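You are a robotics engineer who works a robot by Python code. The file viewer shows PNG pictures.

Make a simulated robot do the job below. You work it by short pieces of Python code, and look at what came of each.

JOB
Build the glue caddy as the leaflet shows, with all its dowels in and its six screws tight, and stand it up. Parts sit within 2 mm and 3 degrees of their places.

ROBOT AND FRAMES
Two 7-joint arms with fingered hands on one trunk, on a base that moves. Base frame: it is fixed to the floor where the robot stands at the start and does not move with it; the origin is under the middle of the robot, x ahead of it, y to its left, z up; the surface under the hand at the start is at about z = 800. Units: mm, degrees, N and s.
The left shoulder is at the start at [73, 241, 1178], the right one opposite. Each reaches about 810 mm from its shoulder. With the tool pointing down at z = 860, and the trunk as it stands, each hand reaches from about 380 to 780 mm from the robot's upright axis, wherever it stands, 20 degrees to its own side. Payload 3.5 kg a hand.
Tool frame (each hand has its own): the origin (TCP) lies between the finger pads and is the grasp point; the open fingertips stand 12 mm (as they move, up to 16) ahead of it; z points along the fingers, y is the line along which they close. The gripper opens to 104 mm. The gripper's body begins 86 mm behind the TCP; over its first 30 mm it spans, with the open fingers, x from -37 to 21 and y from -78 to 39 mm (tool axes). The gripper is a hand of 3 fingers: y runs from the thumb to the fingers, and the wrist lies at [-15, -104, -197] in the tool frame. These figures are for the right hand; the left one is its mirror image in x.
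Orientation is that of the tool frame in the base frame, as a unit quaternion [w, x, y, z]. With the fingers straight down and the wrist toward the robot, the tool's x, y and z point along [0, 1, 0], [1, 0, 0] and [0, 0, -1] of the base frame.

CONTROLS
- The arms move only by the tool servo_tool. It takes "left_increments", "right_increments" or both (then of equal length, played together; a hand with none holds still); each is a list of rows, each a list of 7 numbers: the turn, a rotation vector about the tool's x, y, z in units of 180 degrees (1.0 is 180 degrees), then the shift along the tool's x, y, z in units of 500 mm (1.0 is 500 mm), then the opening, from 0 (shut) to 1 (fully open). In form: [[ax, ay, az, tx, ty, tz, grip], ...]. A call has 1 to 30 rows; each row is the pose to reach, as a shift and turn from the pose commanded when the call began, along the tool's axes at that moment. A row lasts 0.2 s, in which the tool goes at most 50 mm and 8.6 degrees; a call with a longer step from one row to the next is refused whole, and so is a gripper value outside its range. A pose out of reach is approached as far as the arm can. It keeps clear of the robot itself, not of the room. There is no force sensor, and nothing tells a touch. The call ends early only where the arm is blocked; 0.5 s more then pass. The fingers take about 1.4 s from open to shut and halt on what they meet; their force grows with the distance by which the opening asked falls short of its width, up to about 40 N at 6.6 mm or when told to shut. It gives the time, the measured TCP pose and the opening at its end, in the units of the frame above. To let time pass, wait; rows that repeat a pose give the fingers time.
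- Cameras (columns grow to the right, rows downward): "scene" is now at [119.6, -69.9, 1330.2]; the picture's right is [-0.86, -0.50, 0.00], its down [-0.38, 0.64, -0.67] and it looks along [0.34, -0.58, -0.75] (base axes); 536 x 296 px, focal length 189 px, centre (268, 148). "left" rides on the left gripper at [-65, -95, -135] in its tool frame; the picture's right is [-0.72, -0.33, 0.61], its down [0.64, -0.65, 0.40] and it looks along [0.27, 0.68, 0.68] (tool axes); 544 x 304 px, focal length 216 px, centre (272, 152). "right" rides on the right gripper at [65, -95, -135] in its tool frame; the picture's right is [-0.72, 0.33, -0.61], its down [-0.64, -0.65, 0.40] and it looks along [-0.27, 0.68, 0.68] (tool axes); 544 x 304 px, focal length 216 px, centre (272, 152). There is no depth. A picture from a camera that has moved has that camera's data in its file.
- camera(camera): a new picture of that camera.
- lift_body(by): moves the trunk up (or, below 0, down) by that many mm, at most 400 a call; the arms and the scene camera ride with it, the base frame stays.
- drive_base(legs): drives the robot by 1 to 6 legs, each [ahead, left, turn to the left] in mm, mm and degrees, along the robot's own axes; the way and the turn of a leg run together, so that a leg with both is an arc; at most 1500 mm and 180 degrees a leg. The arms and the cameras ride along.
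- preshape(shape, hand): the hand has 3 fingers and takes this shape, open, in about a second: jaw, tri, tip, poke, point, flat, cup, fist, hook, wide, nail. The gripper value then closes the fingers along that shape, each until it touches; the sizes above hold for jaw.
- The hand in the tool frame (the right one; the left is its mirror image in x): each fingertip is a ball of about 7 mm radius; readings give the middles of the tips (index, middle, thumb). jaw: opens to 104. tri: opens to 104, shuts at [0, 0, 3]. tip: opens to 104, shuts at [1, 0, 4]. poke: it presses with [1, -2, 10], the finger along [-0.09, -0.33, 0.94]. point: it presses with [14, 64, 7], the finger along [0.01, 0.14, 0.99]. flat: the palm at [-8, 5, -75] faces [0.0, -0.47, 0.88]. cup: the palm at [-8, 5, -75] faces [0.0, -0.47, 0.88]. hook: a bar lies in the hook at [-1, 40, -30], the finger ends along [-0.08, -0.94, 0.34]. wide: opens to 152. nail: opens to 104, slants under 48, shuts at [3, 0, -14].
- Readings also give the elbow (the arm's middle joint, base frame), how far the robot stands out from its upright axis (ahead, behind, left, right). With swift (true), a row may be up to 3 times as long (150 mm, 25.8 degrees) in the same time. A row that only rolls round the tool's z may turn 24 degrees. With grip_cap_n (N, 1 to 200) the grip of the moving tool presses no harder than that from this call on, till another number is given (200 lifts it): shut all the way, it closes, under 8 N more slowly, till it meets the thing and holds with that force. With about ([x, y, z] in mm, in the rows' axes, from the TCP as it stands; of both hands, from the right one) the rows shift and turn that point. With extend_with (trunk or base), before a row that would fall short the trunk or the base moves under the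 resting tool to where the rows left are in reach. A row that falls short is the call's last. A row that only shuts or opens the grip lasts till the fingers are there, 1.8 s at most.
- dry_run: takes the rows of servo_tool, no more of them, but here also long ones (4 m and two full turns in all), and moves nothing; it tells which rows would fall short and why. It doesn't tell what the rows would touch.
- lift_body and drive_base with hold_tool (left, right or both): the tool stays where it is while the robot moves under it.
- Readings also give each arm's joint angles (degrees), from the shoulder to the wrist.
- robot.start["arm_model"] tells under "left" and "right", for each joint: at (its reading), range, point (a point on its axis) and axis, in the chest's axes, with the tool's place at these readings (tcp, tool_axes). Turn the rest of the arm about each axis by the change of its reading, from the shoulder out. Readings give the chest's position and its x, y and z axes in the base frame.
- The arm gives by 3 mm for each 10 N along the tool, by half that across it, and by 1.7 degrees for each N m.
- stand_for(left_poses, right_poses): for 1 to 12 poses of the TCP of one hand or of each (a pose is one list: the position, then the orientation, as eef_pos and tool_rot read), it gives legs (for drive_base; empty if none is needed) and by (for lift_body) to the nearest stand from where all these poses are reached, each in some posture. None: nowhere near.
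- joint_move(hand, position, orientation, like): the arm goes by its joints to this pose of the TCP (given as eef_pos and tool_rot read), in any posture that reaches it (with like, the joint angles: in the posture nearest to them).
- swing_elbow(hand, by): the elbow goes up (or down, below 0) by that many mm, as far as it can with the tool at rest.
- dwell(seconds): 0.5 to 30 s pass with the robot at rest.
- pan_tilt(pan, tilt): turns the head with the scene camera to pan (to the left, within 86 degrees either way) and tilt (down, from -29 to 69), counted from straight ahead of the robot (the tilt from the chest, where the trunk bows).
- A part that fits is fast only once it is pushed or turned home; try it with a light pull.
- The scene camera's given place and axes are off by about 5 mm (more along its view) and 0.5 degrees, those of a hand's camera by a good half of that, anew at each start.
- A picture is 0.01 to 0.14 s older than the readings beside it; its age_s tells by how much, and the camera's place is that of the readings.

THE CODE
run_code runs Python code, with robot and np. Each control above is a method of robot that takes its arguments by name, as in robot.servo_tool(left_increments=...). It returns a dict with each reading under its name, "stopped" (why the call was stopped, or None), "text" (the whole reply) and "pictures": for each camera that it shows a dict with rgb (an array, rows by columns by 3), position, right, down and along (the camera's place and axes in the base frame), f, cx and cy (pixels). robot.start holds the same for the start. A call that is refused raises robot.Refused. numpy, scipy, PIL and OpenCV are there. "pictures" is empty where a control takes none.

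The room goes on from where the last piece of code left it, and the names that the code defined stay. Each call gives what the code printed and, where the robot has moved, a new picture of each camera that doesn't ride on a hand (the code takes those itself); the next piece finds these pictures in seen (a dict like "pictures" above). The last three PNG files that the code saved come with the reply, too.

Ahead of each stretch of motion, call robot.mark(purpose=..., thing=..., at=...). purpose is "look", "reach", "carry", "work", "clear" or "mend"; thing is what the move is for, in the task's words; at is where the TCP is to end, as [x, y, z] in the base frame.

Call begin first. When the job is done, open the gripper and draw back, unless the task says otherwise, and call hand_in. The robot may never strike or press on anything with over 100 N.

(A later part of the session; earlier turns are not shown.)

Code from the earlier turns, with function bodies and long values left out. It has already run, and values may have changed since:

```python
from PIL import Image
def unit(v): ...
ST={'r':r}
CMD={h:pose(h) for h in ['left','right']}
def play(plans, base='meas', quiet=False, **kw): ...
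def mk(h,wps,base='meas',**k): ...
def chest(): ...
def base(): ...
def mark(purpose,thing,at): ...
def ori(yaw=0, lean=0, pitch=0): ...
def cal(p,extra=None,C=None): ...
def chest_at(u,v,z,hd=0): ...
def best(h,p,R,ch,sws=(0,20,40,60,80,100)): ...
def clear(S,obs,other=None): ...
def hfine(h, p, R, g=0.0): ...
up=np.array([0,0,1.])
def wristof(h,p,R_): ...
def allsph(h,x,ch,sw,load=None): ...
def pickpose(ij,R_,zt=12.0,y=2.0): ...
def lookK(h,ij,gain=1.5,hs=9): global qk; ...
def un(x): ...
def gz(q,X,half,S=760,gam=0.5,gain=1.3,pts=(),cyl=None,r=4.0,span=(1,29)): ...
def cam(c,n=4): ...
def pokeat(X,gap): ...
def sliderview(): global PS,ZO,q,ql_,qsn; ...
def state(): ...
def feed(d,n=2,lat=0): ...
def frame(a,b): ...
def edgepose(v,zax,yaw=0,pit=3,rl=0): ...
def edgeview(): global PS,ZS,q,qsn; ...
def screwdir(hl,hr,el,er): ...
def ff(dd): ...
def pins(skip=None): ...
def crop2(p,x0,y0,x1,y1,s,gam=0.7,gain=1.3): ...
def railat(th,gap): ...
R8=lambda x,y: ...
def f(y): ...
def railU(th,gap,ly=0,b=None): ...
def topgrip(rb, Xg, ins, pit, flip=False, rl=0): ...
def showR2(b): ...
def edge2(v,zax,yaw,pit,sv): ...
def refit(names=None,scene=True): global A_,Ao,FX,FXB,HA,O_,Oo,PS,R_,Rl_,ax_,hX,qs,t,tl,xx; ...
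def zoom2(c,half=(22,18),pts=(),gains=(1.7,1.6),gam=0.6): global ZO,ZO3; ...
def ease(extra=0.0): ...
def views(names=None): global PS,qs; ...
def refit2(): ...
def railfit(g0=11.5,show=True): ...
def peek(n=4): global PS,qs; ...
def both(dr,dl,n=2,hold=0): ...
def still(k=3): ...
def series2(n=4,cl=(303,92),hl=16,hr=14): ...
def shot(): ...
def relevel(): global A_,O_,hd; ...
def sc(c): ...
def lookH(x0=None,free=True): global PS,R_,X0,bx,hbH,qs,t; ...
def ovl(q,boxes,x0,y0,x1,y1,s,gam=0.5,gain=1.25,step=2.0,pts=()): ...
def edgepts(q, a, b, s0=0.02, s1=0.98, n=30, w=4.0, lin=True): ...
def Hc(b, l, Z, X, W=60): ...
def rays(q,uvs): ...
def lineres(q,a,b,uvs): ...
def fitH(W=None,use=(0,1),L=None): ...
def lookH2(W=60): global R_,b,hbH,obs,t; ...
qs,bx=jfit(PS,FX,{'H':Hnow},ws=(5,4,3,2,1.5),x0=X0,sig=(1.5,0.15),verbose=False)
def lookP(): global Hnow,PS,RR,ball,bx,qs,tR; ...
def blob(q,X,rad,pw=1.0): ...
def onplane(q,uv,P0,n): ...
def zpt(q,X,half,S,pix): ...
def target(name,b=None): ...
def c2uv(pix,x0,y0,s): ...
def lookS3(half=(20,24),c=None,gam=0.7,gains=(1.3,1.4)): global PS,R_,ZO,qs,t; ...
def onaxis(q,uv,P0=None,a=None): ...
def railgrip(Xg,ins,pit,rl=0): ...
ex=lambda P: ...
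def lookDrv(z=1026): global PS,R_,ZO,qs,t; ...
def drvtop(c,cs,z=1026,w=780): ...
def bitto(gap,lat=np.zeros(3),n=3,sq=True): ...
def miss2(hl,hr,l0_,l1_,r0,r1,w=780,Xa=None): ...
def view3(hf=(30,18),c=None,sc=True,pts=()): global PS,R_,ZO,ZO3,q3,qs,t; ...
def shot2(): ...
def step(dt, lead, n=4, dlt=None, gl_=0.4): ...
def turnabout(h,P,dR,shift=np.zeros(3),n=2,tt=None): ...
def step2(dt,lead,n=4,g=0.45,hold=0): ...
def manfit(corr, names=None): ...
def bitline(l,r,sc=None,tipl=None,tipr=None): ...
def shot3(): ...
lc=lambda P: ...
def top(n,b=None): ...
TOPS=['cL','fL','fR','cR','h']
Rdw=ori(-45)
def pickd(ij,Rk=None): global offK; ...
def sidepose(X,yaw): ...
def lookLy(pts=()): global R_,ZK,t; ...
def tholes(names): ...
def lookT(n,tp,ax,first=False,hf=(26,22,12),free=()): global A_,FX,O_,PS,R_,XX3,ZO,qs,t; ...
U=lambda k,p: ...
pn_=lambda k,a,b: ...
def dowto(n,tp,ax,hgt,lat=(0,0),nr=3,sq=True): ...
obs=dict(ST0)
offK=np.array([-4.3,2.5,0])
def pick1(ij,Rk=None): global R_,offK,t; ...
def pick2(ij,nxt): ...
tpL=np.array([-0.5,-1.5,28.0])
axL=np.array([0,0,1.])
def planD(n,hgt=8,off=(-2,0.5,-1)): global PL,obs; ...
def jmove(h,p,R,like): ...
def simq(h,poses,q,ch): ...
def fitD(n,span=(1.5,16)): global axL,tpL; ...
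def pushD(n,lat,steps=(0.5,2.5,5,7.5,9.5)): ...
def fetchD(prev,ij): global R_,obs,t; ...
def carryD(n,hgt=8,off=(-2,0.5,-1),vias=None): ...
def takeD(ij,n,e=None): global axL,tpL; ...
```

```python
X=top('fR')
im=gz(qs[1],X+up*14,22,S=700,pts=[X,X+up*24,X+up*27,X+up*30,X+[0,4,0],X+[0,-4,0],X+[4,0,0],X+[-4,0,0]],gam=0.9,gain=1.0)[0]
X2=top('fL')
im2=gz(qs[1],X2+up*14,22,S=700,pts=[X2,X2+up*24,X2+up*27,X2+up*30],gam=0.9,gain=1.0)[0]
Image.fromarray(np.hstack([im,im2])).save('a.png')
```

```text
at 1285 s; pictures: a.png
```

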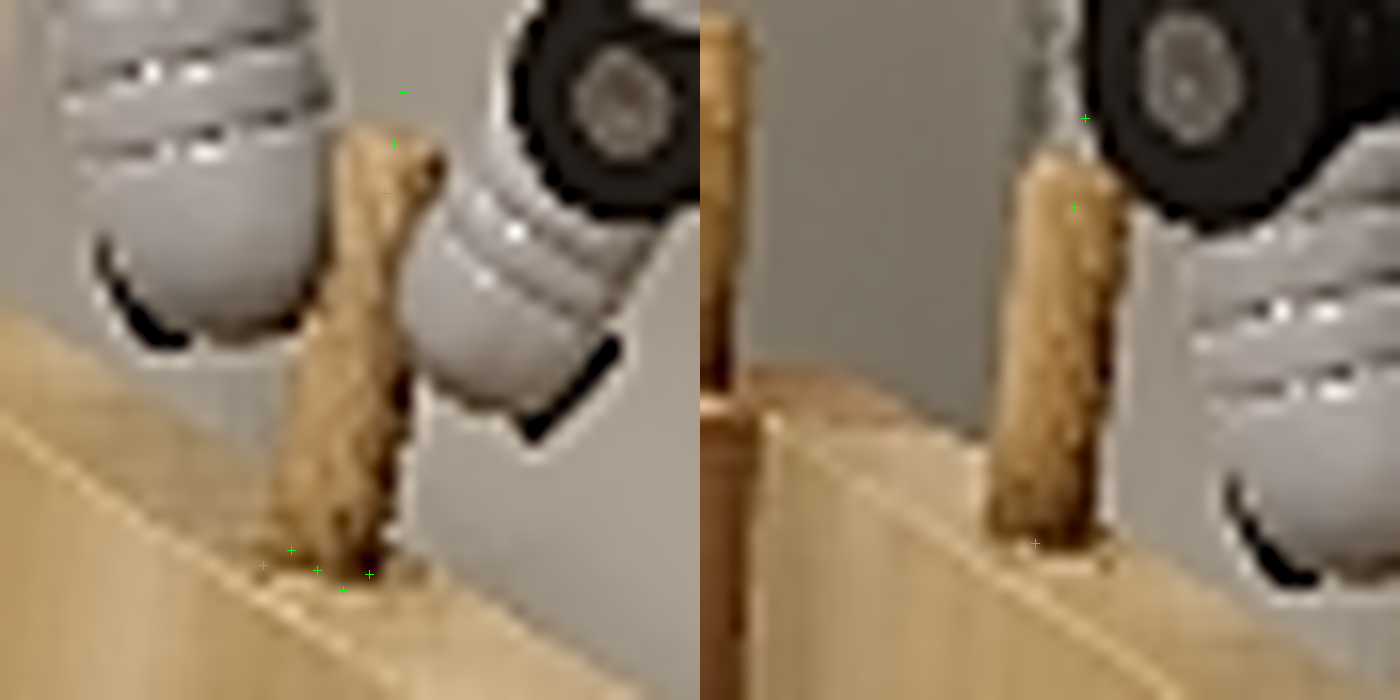

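```python
fetchD('fR',(0,2))
```

```text
tips [[0.1, 18.0, 3.7], [8.5, -4.2, -48.7], [0.5, -18.6, 3.5]]
[  85.   46. -119.   83.   98.  -18.  -15.] 26 0.0 8
[8, 20, 22, 23, 19, 33, 50, 67, 80, 86, 71, 31, 13]
left p [ 478.4  -151.85  872.5 ] z [ 0.  0. -1.] y [ 0.7  -0.71 -0.  ] open 18.9 cmd-meas [-2.29  1.77  0.1 ] 0.37 q [85.2, 45.1, -119.4, 81.9, 100.1, -17.2, -16.4]
t 1289.0 stopped None
False
left [-0.8  -2.27  3.35 -0.05 -0.03 -0.11] [(36, 0.25), (6, 0.16), 0]
slot in tool [-0.37 -5.57 36.58] cmd-true [-7.02  4.04  0.8 ] [[0.1, 16.3, 3.5], [9.3, -3.9, -46.8], [0.1, -17.2, 3.9]]
at 1289 s; pictures: scene, b.png, a.png
```

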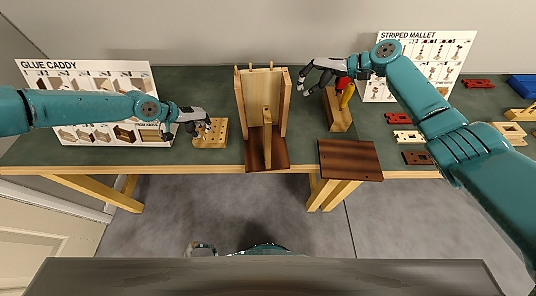

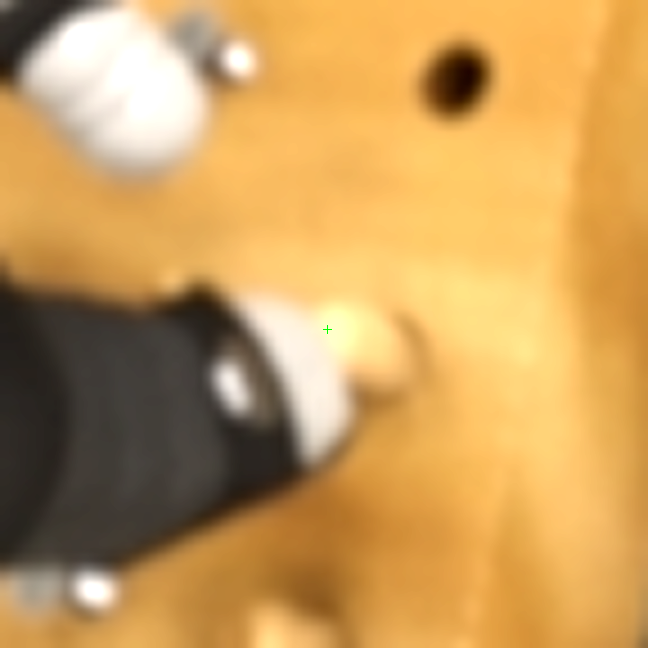

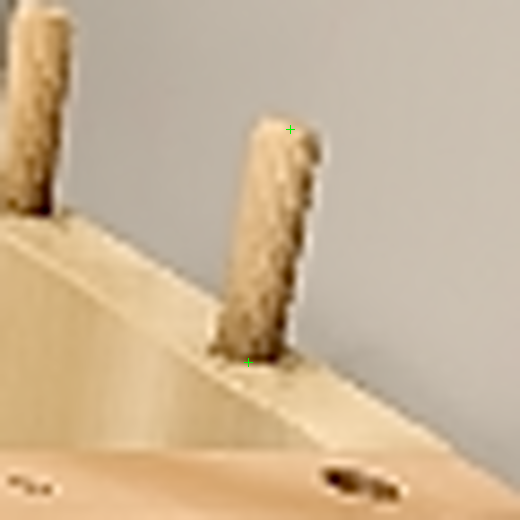

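```python
for n in TOPS: print(n,top(n).round(1))
print(obs.keys())
```

```text
cL [ 545.4 -294.5 1068.2]
fL [ 560.6 -334.1 1068.2]
fR [ 566.9 -393.8 1068.2]
cR [ 560.3 -435.7 1068.2]
h [ 408.7 -380.4 1068.2]
dict_keys(['table', 'wall', 'leaflet', 'leafbase', 'strut', 'Kp', 'TB', 'yellow', 'red', 'leaf2', 'A', 'B', 'F', 'R3', 'R2', 'H', 'dcL', 'dfL', 'dfR'])
at 1289 s; pictures: none, as the robot has not moved
```

```python
d=takeD((0,2),'cR')
```

```text
left [-2.26 -1.7   3.89 -0.03 -0.04 -0.08] [(35, 0.3), (4, 0.09), 0]
slot in tool [ 1.16 -0.36 13.85] cmd-true [-5.71  4.41 -1.05] [[0.1, 16.3, 3.5], [9.3, -3.9, -46.8], [0.1, -17.2, 3.9]]
tips [[-2.0, 7.6, 4.4], [8.6, -4.4, -51.8], [-0.3, -10.9, 2.8]]
2.4 [[-2.0, 7.6, 4.4], [8.4, -3.2, -56.7], [-0.3, -10.9, 2.8]]
 n 14 err 0.0 jm 25 [ 105.    2. -111.   55.  107.  -44.    6.] sw 113 elbow [ 296. -160. 1333.] {'dfR': (23, 13)}
[21, 60, 87, 82, 74, 62, 51, 37, 21, 25, 28, 19, 15, -2]
left p [ 559.32 -437.2  1102.  ] z [-0. -0. -1.] y [ 0.7  -0.71 -0.  ] open 1.7 cmd-meas [ 0.64  1.13 -2.4 ] 0.35 q [105.5, 2.1, -110.2, 55.3, 106.9, -43.9, 6.3]
t 1297.0 stopped None
False
left [-1.66 -0.26  0.52 -0.14  0.05 -0.18] [(123, 0.2), 0, 0]
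right [ 3.34  0.13 -1.28 -0.02  0.   -0.06] [(380, 0.28), 0, 0]
scene [-0.85 -1.78 -0.7  -0.05  0.06  0.06] [(187, 0.21), 0, 0]
no slip: tip-hole [ 0.04 -0.59  6.37] axis [ 0. -0. -1.] cmd-true [-1.24  1.07 -3.57] [[-0.6, 7.4, 4.9], [8.4, -3.2, -56.7], [-0.7, -10.1, 2.9]]
tip [-2.3 -1.6 28.1] world ax [ 0.02  0.03 -1.  ] tip-hole [-1.9  -1.94  6.92] [25, 19]
at 1297 s; pictures: scene, b.png, a.png
```

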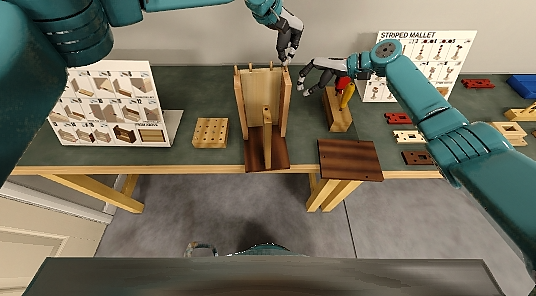

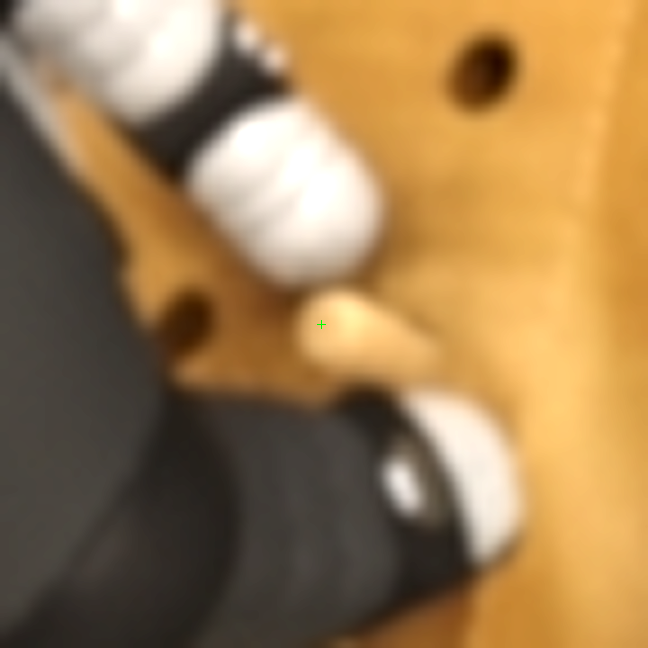

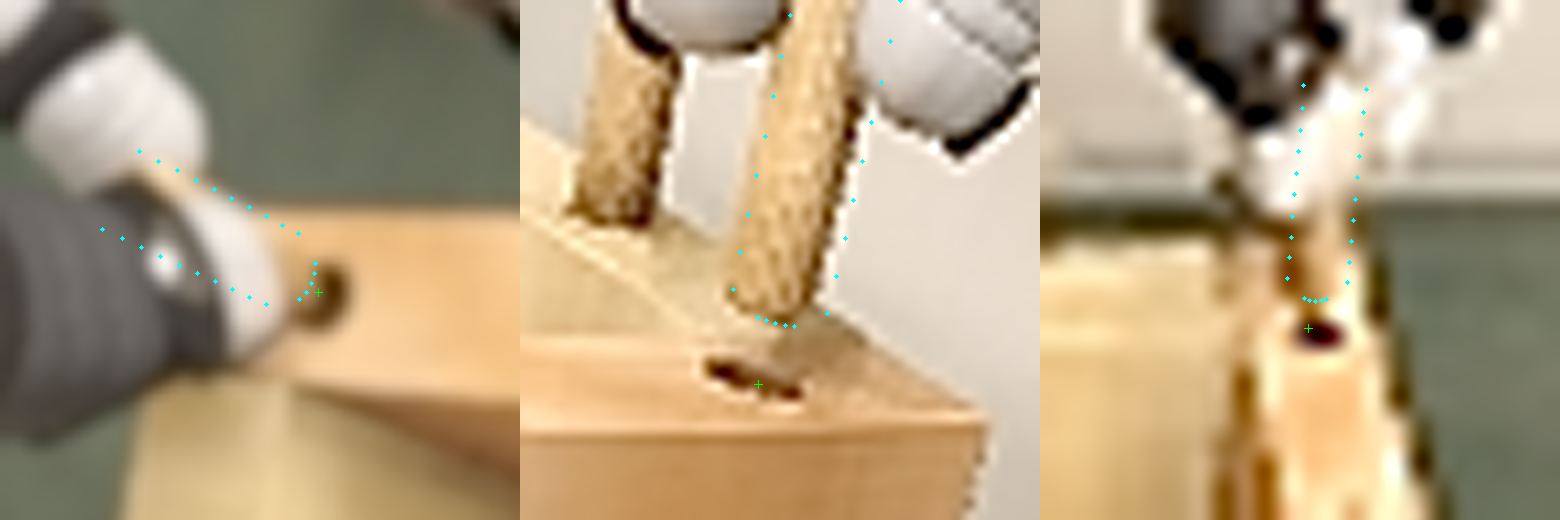

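```python
mark('carry','dowel',top('cR')+up*30)
dowto('cR',tpL,axL,1.6,lat=(0,-0.5),nr=2)
lookT('cR',tpL,axL,hf=(30,24,12),free=['cR','h']); d=fitD('cR')
```

```text
left [-1.68 -0.45  1.44 -0.09 -0.07 -0.12] [(131, 0.2), 0, 0]
right [ 3.44 -0.42 -0.41 -0.14 -0.02 -0.01] [(375, 0.33), (4, 0.25), 0]
scene [-0.89 -1.75 -0.29 -0.05  0.04  0.06] [(188, 0.21), 0, 0]
no slip: tip-hole [ 0.73 -0.28  1.72] axis [ 0.    0.01 -1.  ] cmd-true [-1.86  0.97 -3.7 ] [[-0.6, 7.4, 4.9], [8.4, -3.2, -56.7], [-0.7, -10.1, 2.9]]
tip [-2.5 -1.9 29.9] world ax [-0.03  0.03 -1.  ] tip-hole [ 0.37 -0.22 -0.08] [25, 19]
at 1298 s; pictures: scene, a.png
```

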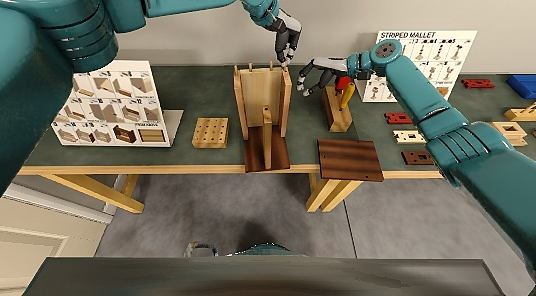

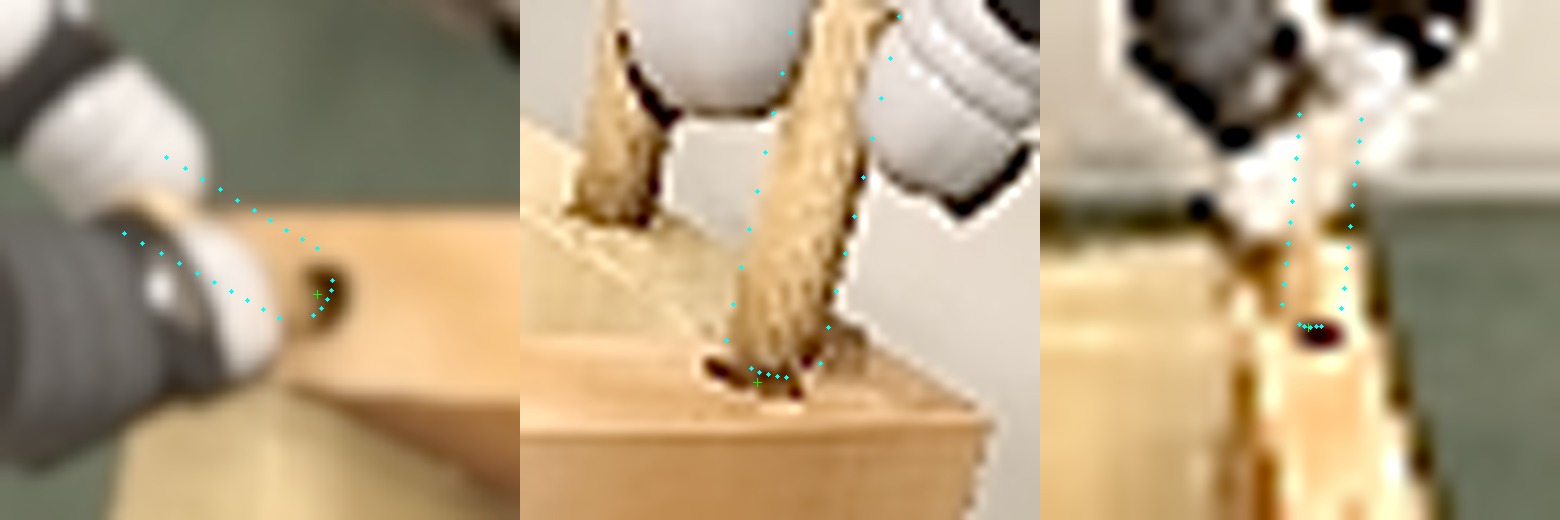

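```python
mark('work','dowel',CMD['left'][0]-up*9.5)
pushD('cR',(-0.9,0.0))
X=top('cR'); Image.fromarray(gz(qs[1],X+up*14,26,S=600,pts=[X,X+up*24,X+up*27,X+up*30],gam=0.9,gain=1.0)[0]).save('b.png')
```

```text
left [-1.39 -1.4   0.98 -0.1  -0.01 -0.06] [(132, 0.24), 0, 0]
right [ 3.36 -0.03 -1.36 -0.02  0.01 -0.07] [(375, 0.27), 0, 0]
scene [-0.97 -1.85 -0.02 -0.06  0.06  0.04] [(187, 0.21), 0, 0]
no slip: tip-hole [ -0.64   0.12 -10.23] axis [-0.03  0.03 -1.  ] cmd-true [-1.78  0.63 -3.05] [[-2.5, 3.8, 3.9], [8.4, -3.2, -56.7], [-1.2, -6.8, 2.1]]
at 1300 s; pictures: scene, a.png, b.png
```

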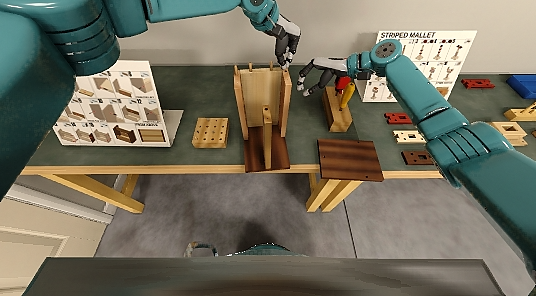

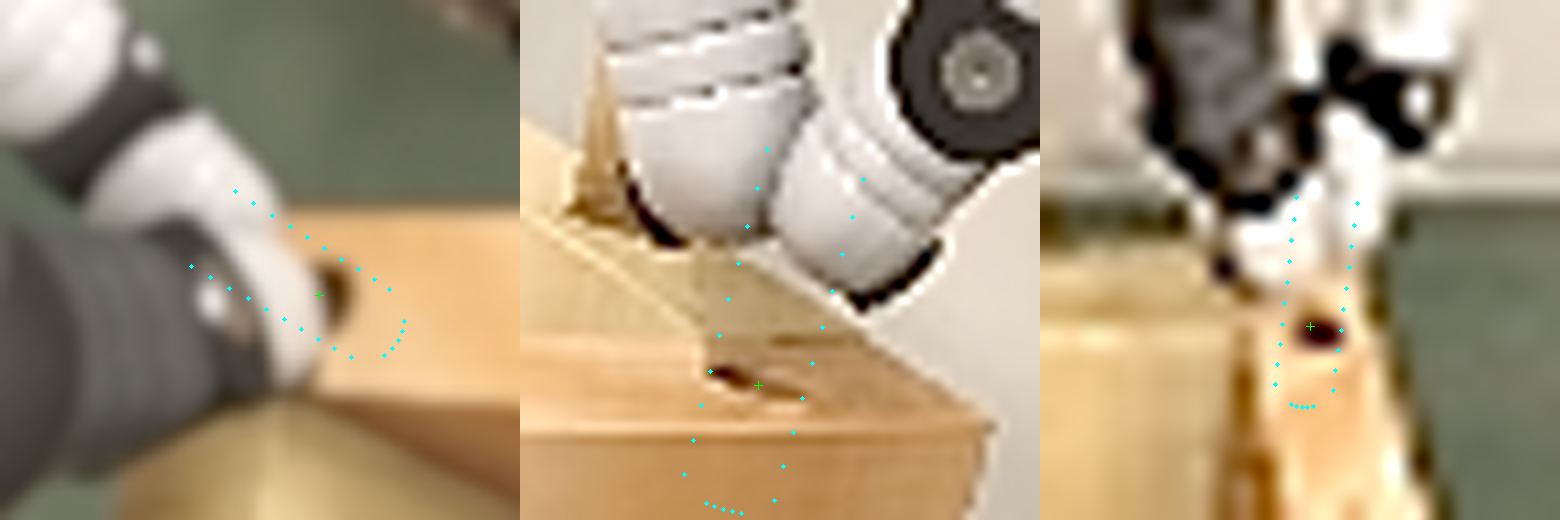

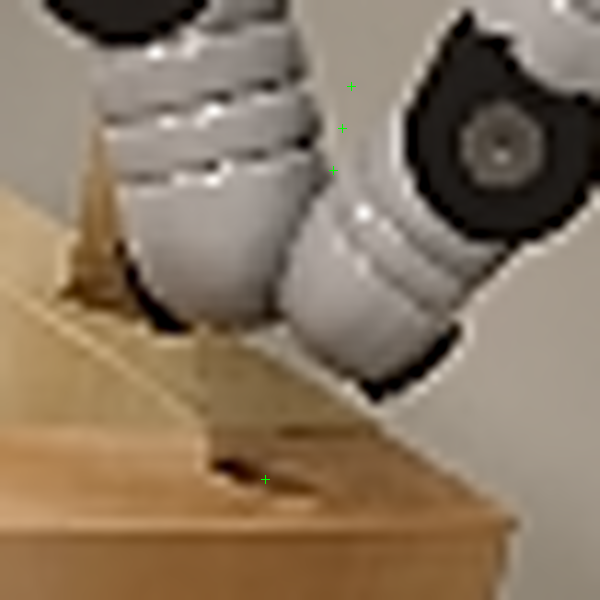

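```python
pl_,pr_,ps_=cam('left',8),cam('right',8),cam('scene',10)
up2=lambda p,k=3: np.array(Image.fromarray(np.clip(p['rgb'],0,255).astype(np.uint8)).resize((p['rgb'].shape[1]*k,p['rgb'].shape[0]*k),Image.BICUBIC))
Image.fromarray(up2(pl_)).save('a.png'); Image.fromarray(up2(pr_)).save('b.png'); Image.fromarray(crop2(ps_,170,40,400,200,7,0.8,1.1)).save('c.png')
```

```text
at 1300 s; pictures: a.png, b.png, c.png
```

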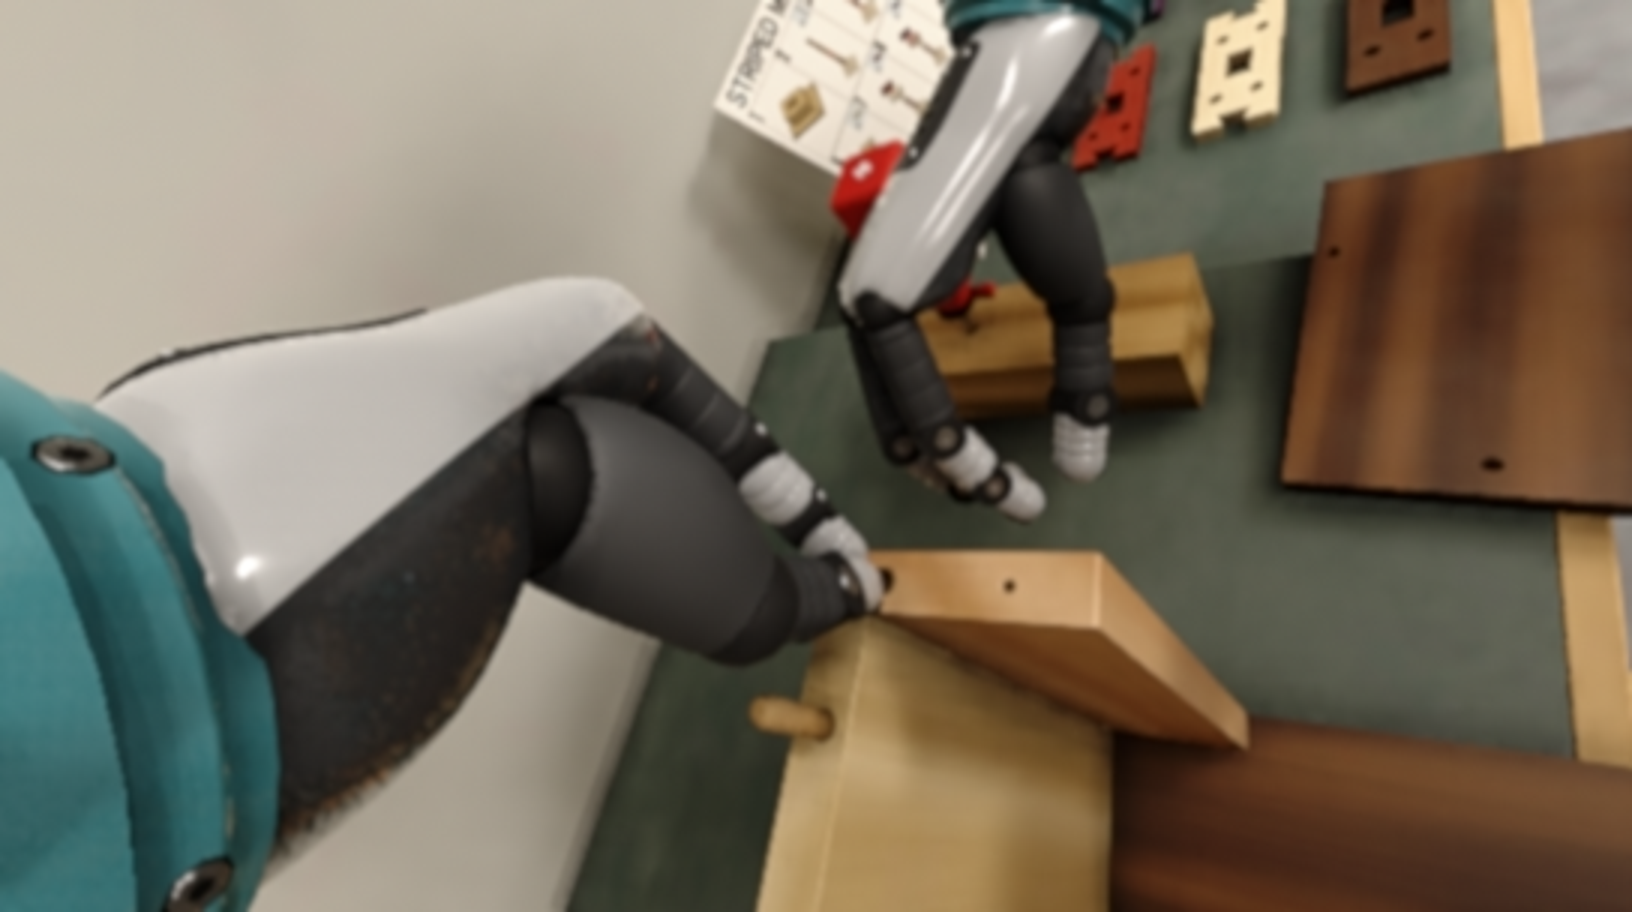

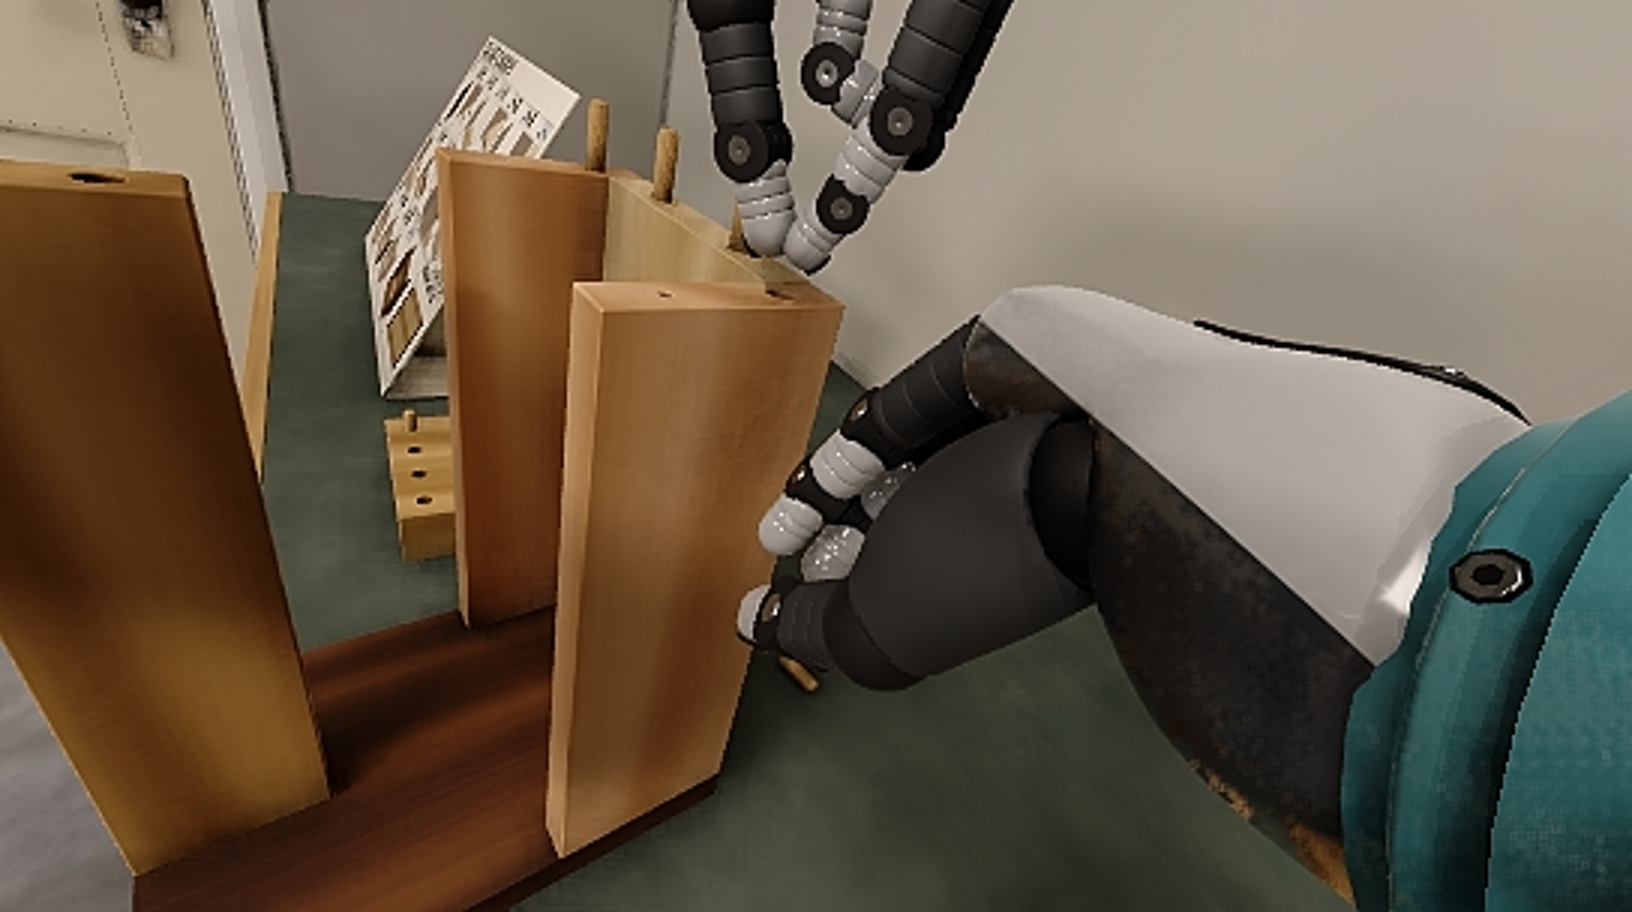

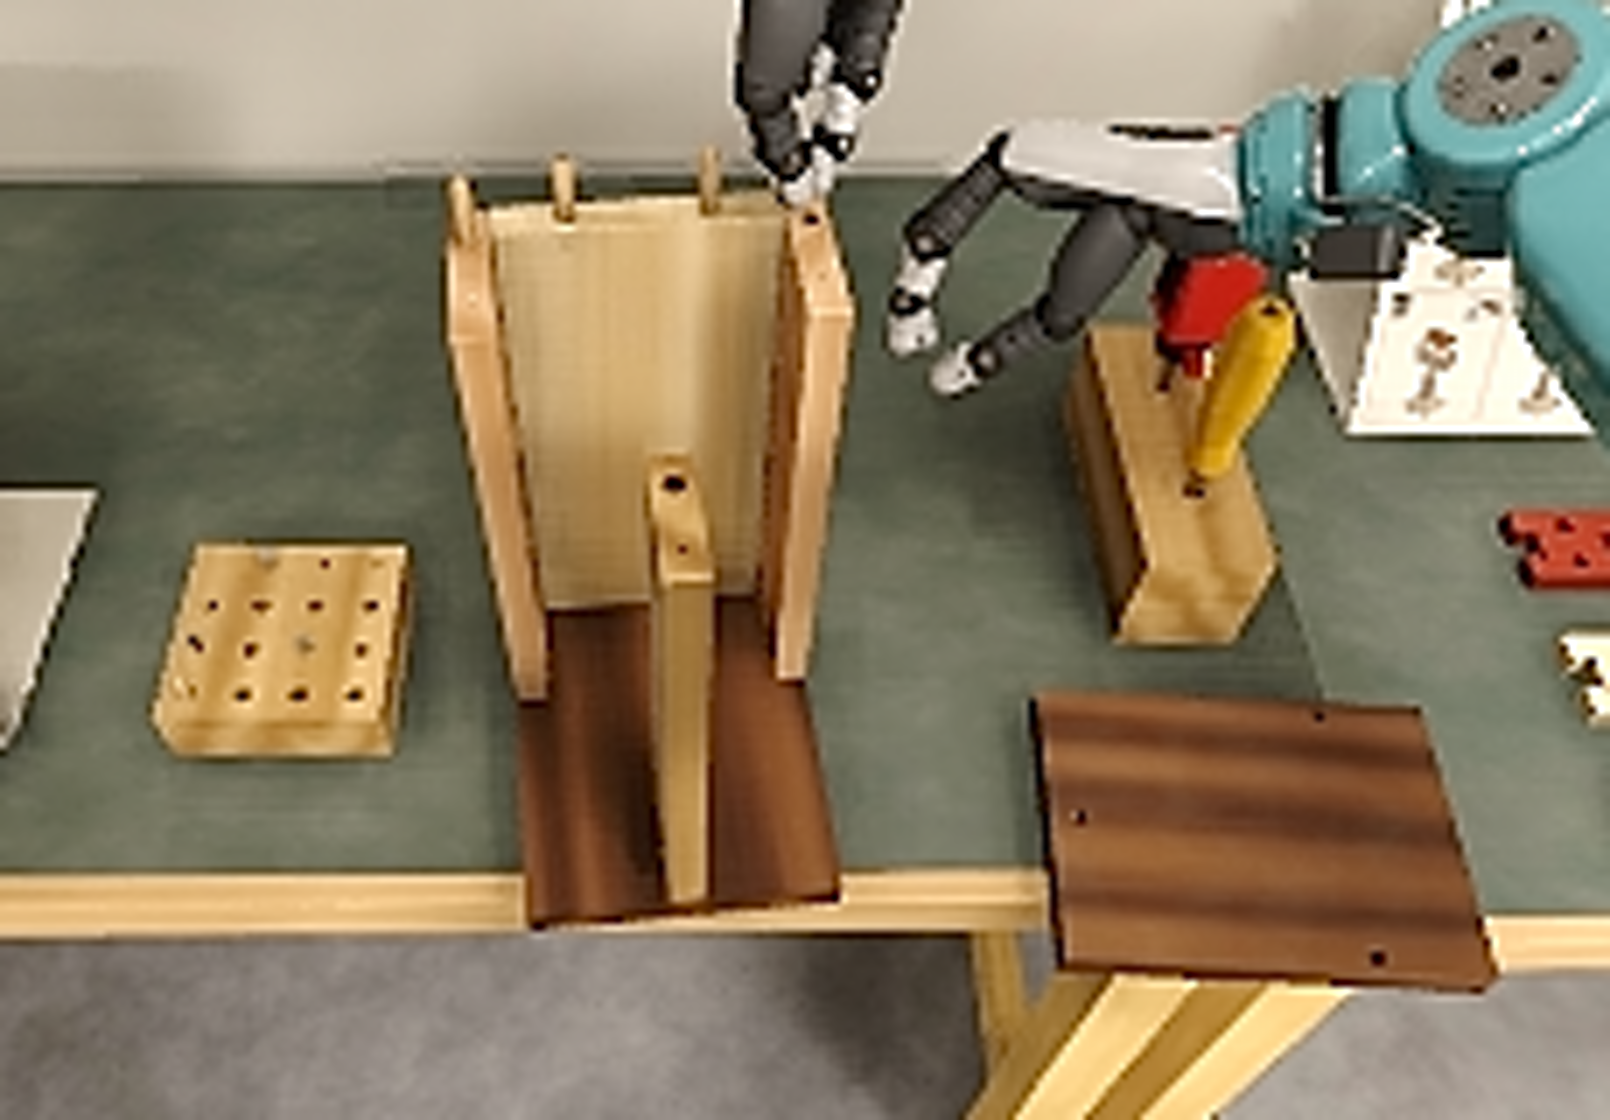

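```python
qr=cal(pr_,XX3[1])
Image.fromarray(crop2(pr_,245,205,285,240,20,0.7,1.3)).save('a.png')
for px in [(783/3,660/3),(814/3,686/3)]:
    print(onplane(qr,px[0]-0.33,px[1]-0.33,804.2) if 0 else None)
```

```text
None
None
at 1300 s; pictures: a.png
```

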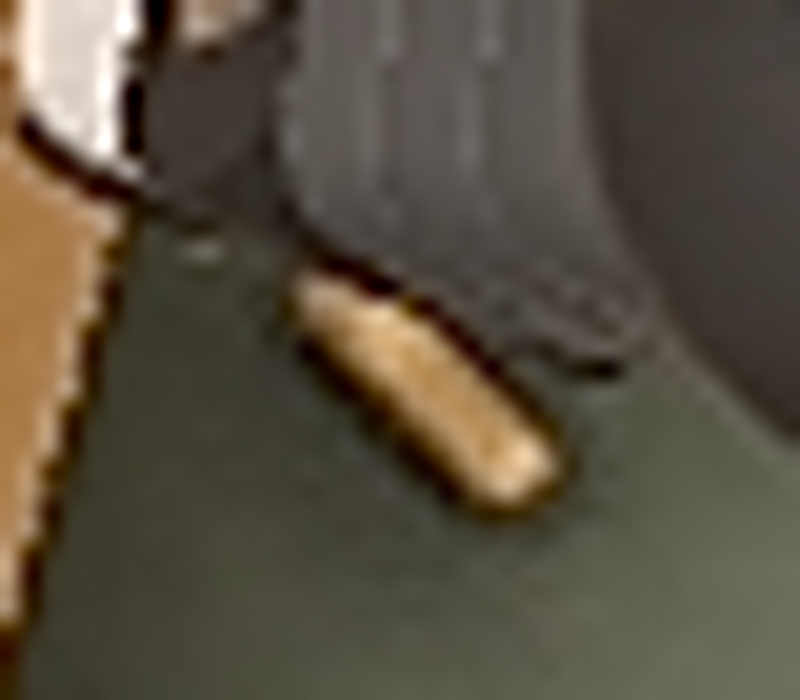

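```python
E=[onplane(qr,(245+x/20-0.5,205+y/20-0.5),np.array([0,0,804.2]),up) for x,y in [(315,290),(525,480)]]
print(np.round(E,1),np.linalg.norm(E[0]-E[1]))
import linecache,re
ks=sorted([k for k in linecache.cache if re.match(r'code\d+$',k)],key=lambda k:int(k[4:]))
print(len(ks),ks[-1])
hit=[k for k in ks if 'nail' in ''.join(linecache.cache[k][2])]
print(hit)
hit=[k for k in ks if re.search(r"mark\('mend','[^']*dowel",''.join(linecache.cache[k][2]))]
print(hit)
```

```text
[[ 657.8 -379.9  804.2]
 [ 666.  -406.7  804.2]] 27.988694856251342
815 code814
['code97', 'code254', 'code418', 'code703', 'code776', 'code786', 'code814']
['code87', 'code97', 'code100', 'code102', 'code106', 'code107', 'code108', 'code110', 'code117', 'code176', 'code185', 'code190', 'code383', 'code776']
at 1300 s; pictures: none, as the robot has not moved
```

```python
print(base(),chest()[0],{k:(v[0].round(),v[2]) for k,v in obs.items()})
```

```text
(array([ -48.21, -382.4 ,    0.  ]), -0.29999999999999716) [ -22.55 -382.57 1284.2 ] {'table': (array([673., -60., 785.]), (602, 1372, 30.4)), 'wall': (array([1030., -300., 1200.]), (100, 3000, 2000)), 'leaflet': (array([543., 202., 935.]), (432, 306, 8)), 'leafbase': (array([558., 200., 802.]), (196, 430, 4)), 'strut': (array([620., 200., 900.]), (60, 290, 200)), 'Kp': (array([ 524., -165.,  825.]), (120, 120, 49)), 'TB': (array([ 632., -668.,  835.]), (np.float64(70.45783012985038), np.float64(189.9616813500364), np.float64(69.42677756819963))), 'yellow': (array([ 586., -667.,  936.]), (32, 32, 135)), 'red': (array([ 674., -664.,  948.]), (38, 50, 156)), 'leaf2': (array([ 780., -960.,  900.]), (200, 380, 280)), 'A': (array([ 408., -680.,  809.]), (160, 210, 18)), 'B': (array([ 468., -374.,  809.]), (160, 210, 18)), 'F': (array([ 564., -364.,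  943.]), (124, 250, 18)), 'R3': (array([ 540., -438.,  943.]), (80, 250, 18)), 'R2': (array([ 525., -297.,  943.]), (80, 250, 18)), 'H': (array([ 394., -382.,  943.]), (58.5, 250, 18)), 'dcL': (array([ 545., -295., 1082.]), (9, 9, 28)), 'dfL': (array([ 561., -334., 1082.]), (9, 9, 28)), 'dfR': (array([ 567., -394., 1082.]), (9, 9, 28))}
at 1300 s; pictures: none, as the robot has not moved
```

```python
DE=np.array(E); DCc=DE.mean(0); dax=unit(DE[0]-DE[1]); print(DCc,dax,np.degrees(np.arctan2(dax[1],dax[0])))
ob2={k:v for k,v in obs.items() if k!='table'}
def nailpose(h,G,yaw,lean,hz=5.5):
    R=ori(yaw,lean); s=1 if h=='right' else -1
    return np.array([G[0],G[1],800.2+7.0])-R@[2.6*s,-1,-14+0.0],R
for lean in (0,10,20,30,40,50):
    row=[]
    for yaw in (17,30,40,50,60,70,80):
        p,R=nailpose('right',DCc-dax*8,yaw,lean)
        c=clear(hfine('right',p-R[:,2]*17,R,0.2),ob2); k=min(c,key=c.get); row.append(f'{yaw}:{c[k]:.0f}{k}')
    print(lean,row)
```

```text
[ 661.9  -393.31  804.2 ] [-0.29  0.96  0.  ] 106.88887655505717
0 ['17:-48R3', '30:-27R3', '40:-23R3', '50:-32R3', '60:-17R3', '70:1R3', '80:17R3']
10 ['17:-29F', '30:-27F', '40:-33R3', '50:-18R3', '60:-2R3', '70:14R3', '80:30R3']
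20 ['17:-32F', '30:-28R3', '40:-13R3', '50:4R3', '60:20R3', '70:36R3', '80:51R3']
30 ['17:-23R3', '30:-3R3', '40:13R3', '50:29R3', '60:42red', '70:60red', '80:75R3']
40 ['17:3R3', '30:12red', '40:11red', '50:18red', '60:37red', '70:64red', '80:77B']
50 ['17:12yellow', '30:-8red', '40:-6red', '50:10red', '60:32TB', '70:58TB', '80:77B']
at 1300 s; pictures: none, as the robot has not moved
```

```python
res=[]
def tryp(h,yaw,lean,u,v,z,hd,sws=(0,25,50,75,100)):
    p,R=nailpose(h,DCc-dax*8*(1 if h=='right' else -1),yaw,lean); p=p-R[:,2]*17*0; ch=chest_at(u,v,z,hd)
    W=wristof(h,p,R); out=[]
    for sw in sws:
        S,d=allsph(h,(p,R,0.2),ch,sw)
        if not 265<d<578: return [(-999,round(d))]
        c=clear(S[-6:],ob2); k=min(c,key=c.get)
        if c[k]<8: out.append((round(c[k]),k,sw)); continue
        b=best(h,p,R,ch,sws=(sw,))
        out.append((round(c[k]),k,sw,b[0][0] if b else None,b[0][2].tolist() if b else None))
    return out
for yaw,lean in ((45,30),(35,40)):
  for (u,v,z) in ((-48,-382,1286),(-48,-382,1185),(20,-382,1286),(20,-382,1185),(20,-320,1185),(60,-320,1286),(20,-450,1185)):
    print(yaw,lean,u,v,z,tryp('right',yaw,lean,u,v,z,0,sws=(25,60,95)))
```

```text
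45 30 -48 -382 1286 [(-999, 749)]
45 30 -48 -382 1185 [(-999, 687)]
45 30 20 -382 1286 [(-999, 689)]
45 30 20 -382 1185 [(-999, 624)]
45 30 20 -320 1185 [(-999, 620)]
45 30 60 -320 1286 [(-999, 650)]
45 30 20 -450 1185 [(-999, 635)]
35 40 -48 -382 1286 [(-999, 746)]
35 40 -48 -382 1185 [(-999, 682)]
35 40 20 -382 1286 [(-999, 687)]
35 40 20 -382 1185 [(-999, 619)]
35 40 20 -320 1185 [(-999, 617)]
35 40 60 -320 1286 [(-999, 651)]
35 40 20 -450 1185 [(-999, 629)]
at 1300 s; pictures: none, as the robot has not moved
```

```python
import time
t0=time.time()
for yaw,lean in ((45,30),(35,40)):
  for (u,v,z) in ((70,-382,1185),(70,-320,1185),(20,-382,1107),(70,-382,1107),(70,-300,1107),(20,-300,1036),(70,-460,1107)):
    print(yaw,lean,u,v,z,tryp('right',yaw,lean,u,v,z,0,sws=(25,60,95)))
print(time.time()-t0)
print({k:v for k,v in ST['r'].items() if 'stand' in k or 'out' in k})
```

```text
45 30 70 -382 1185 [(31, 'yellow', 25, 22, [64.0, -1.0, -29.0, 27.0, 70.0, -65.0, -36.0]), (22, 'yellow', 60, 25, [70.0, 4.0, -63.0, 27.0, 103.0, -57.0, -35.0]), (19, 'yellow', 95, 25, [77.0, 6.0, -98.0, 27.0, -39.0, 49.0, 139.0])]
45 30 70 -320 1185 [(41, 'red', 25, 29, [61.0, 6.0, -25.0, 32.0, 69.0, -70.0, -38.0]), (31, 'yellow', 60, 30, [68.0, 12.0, -60.0, 32.0, 103.0, -60.0, -37.0]), (26, 'yellow', 95, 31, [77.0, 14.0, -96.0, 33.0, -40.0, 52.0, 137.0])]
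45 30 20 -382 1107 [(30, 'yellow', 25, 23, [74.0, 0.0, -28.0, 33.0, 67.0, -72.0, -27.0]), (18, 'yellow', 60, 30, [80.0, 7.0, -62.0, 33.0, 100.0, -62.0, -26.0]), (13, 'yellow', 95, 27, [90.0, 8.0, -97.0, 33.0, 137.0, -53.0, -31.0])]
45 30 70 -382 1107 [(13, 'yellow', 25, 29, [60.0, 6.0, -28.0, 63.0, 63.0, -77.0, -12.0]), (-15, 'yellow', 60), (-26, 'yellow', 95)]
45 30 70 -300 1107 [(33, 'yellow', 25, 32, [57.0, 13.0, -21.0, 65.0, 66.0, -83.0, -19.0]), (5, 'yellow', 60), (-8, 'yellow', 95)]
45 30 20 -300 1036 [(5, 'A', 25), (7, 'yellow', 60), (-3, 'yellow', 95)]
45 30 70 -460 1107 [(-3, 'yellow', 25), (-27, 'yellow', 60), (-35, 'yellow', 95)]
35 40 70 -382 1185 [(17, 'yellow', 25, 25, [59.0, 2.0, -28.0, 32.0, 75.0, -62.0, -26.0]), (10, 'yellow', 60, 30, [66.0, 8.0, -62.0, 32.0, 109.0, -52.0, -27.0]), (4, 'yellow', 95)]
35 40 70 -320 1185 [(27, 'yellow', 25, 31, [58.0, 8.0, -24.0, 35.0, 76.0, -68.0, -30.0]), (18, 'yellow', 60, 33, [64.0, 15.0, -58.0, 35.0, 109.0, -57.0, -30.0]), (15, 'yellow', 95, 30, [74.0, 17.0, -95.0, 35.0, -32.0, 49.0, 142.0])]
35 40 20 -382 1107 [(15, 'yellow', 25, 26, [68.0, 3.0, -27.0, 40.0, 72.0, -69.0, -15.0]), (5, 'yellow', 60), (-1, 'yellow', 95)]
35 40 70 -382 1107 [(4, 'TB', 25), (-17, 'yellow', 60), (-32, 'yellow', 95)]
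35 40 70 -300 1107 [(16, 'TB', 25, 36, [54.0, 15.0, -19.0, 67.0, 71.0, -79.0, -9.0]), (0, 'yellow', 60), (-14, 'yellow', 95)]
35 40 20 -300 1036 [(-12, 'A', 25), (1, 'yellow', 60), (-8, 'yellow', 95)]
35 40 70 -460 1107 [(-7, 'yellow', 25), (-28, 'yellow', 60), (-40, 'yellow', 95)]
10.436262607574463
{"left joints allow a turn about the tool's z of": [20.0, -70.0], 'stands out': [657.0, 240.0, 303.0, 420.0]}
at 1300 s; pictures: none, as the robot has not moved
```

```python
ij=(0,3)
pl,Rl0=CMD['left']; pre=pickpose(ij,Rdw,12.0,y=-1)+up*24+offK
W=[(np.array([pl[0]-3,pl[1]+3,1130.]),Rdw,0.1),(np.array([530,-340,1140.]),Rdw,0.19),(np.array([505,-250,1130.]),Rdw,0.2),(np.array([pre[0]+5,-150,1030.]),Rdw,0.19),(pre,Rdw,0.17)]
PL=mk('left',W,'cmd'); q,mm,em,mx=simq('left',PL,np.array(ST['r']['left_joint angles']),chest()); print(q.round(0),mm,em,mx)
cl=[round(min(clear(hfine('left',*x),obs).values())) for x in PL]; print(cl); assert min(cl[1:])>4 and q[5]<0 and em<1
mark('reach','dowel',pickpose(ij,Rdw,12.0))
r=play({'left':PL},'cmd'); print('short' in r['text'])
t,R_=lookK('left',ij,hs=13)
```

```text
[  83.   50. -116.   82.  106.  -20.  -26.] 26 0.0 10
[23, 29, 32, 33, 28, 36, 47, 62, 80, 99, 110, 71, 30, 12]
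left p [ 472.75 -115.05  871.8 ] z [ 0.  0. -1.] y [ 0.7  -0.71  0.  ] open 19.6 cmd-meas [-0.46 -2.03  0.2 ] 0.35 q [83.3, 50.0, -116.2, 81.3, 108.3, -19.5, -28.8]
t 1303.1 stopped None
False
left [-0.92 -2.12  5.52 -0.07 -0.06 -0.16] [(50, 0.36), (2, 0.15), 0]
slot in tool [-0.58  0.02 35.85] cmd-true [-6.6   2.81  0.95] [[0.3, 15.3, 4.3], [9.1, -3.8, -46.5], [-0.5, -17.1, 3.5]]
at 1303 s; pictures: scene, a.png, b.png
```

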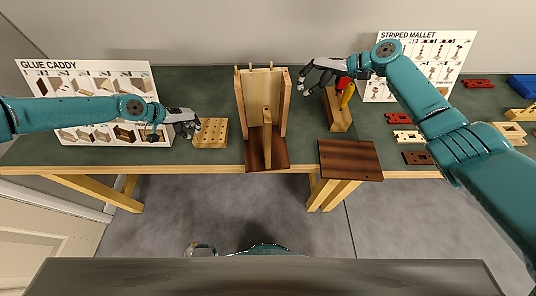

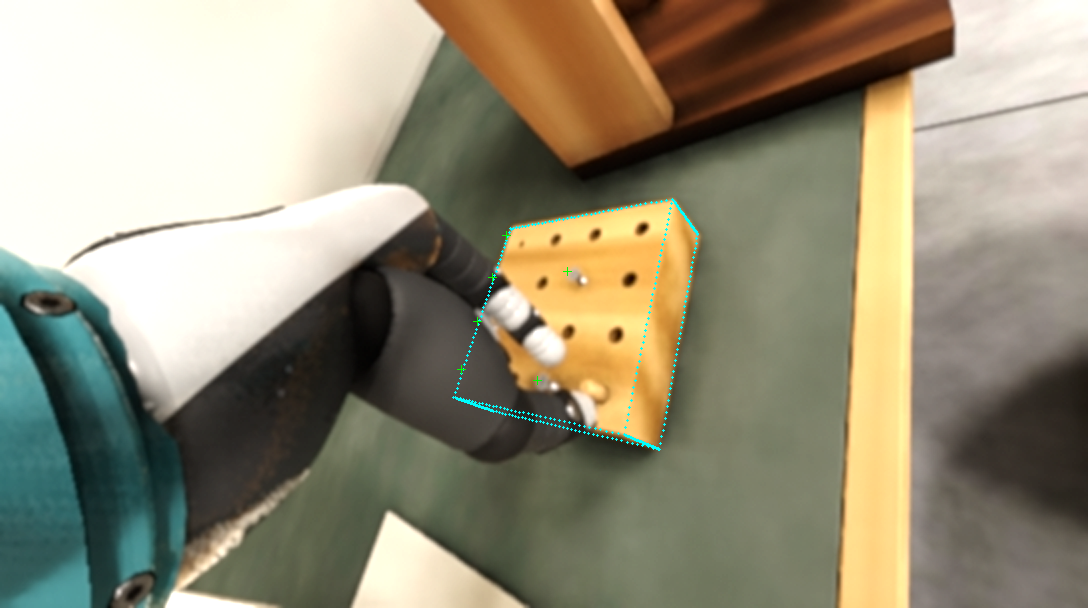

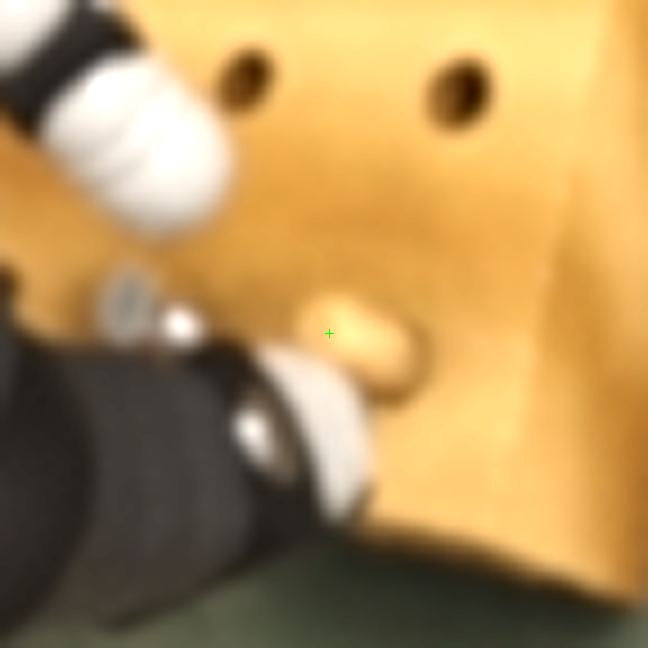

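```python
e=pick1((0,3)); print(e)
```

```text
left [-1.23 -1.97  5.29 -0.13 -0.11 -0.25] [(47, 0.34), (6, 0.1), 0]
slot in tool [ 0.85 -0.01 12.79] cmd-true [-5.27  2.67  0.15] [[0.3, 15.3, 4.3], [8.8, -3.5, -46.4], [-0.5, -17.1, 3.5]]
[ 0.85 -0.01 12.79]
at 1304 s; pictures: scene, a.png, b.png
```

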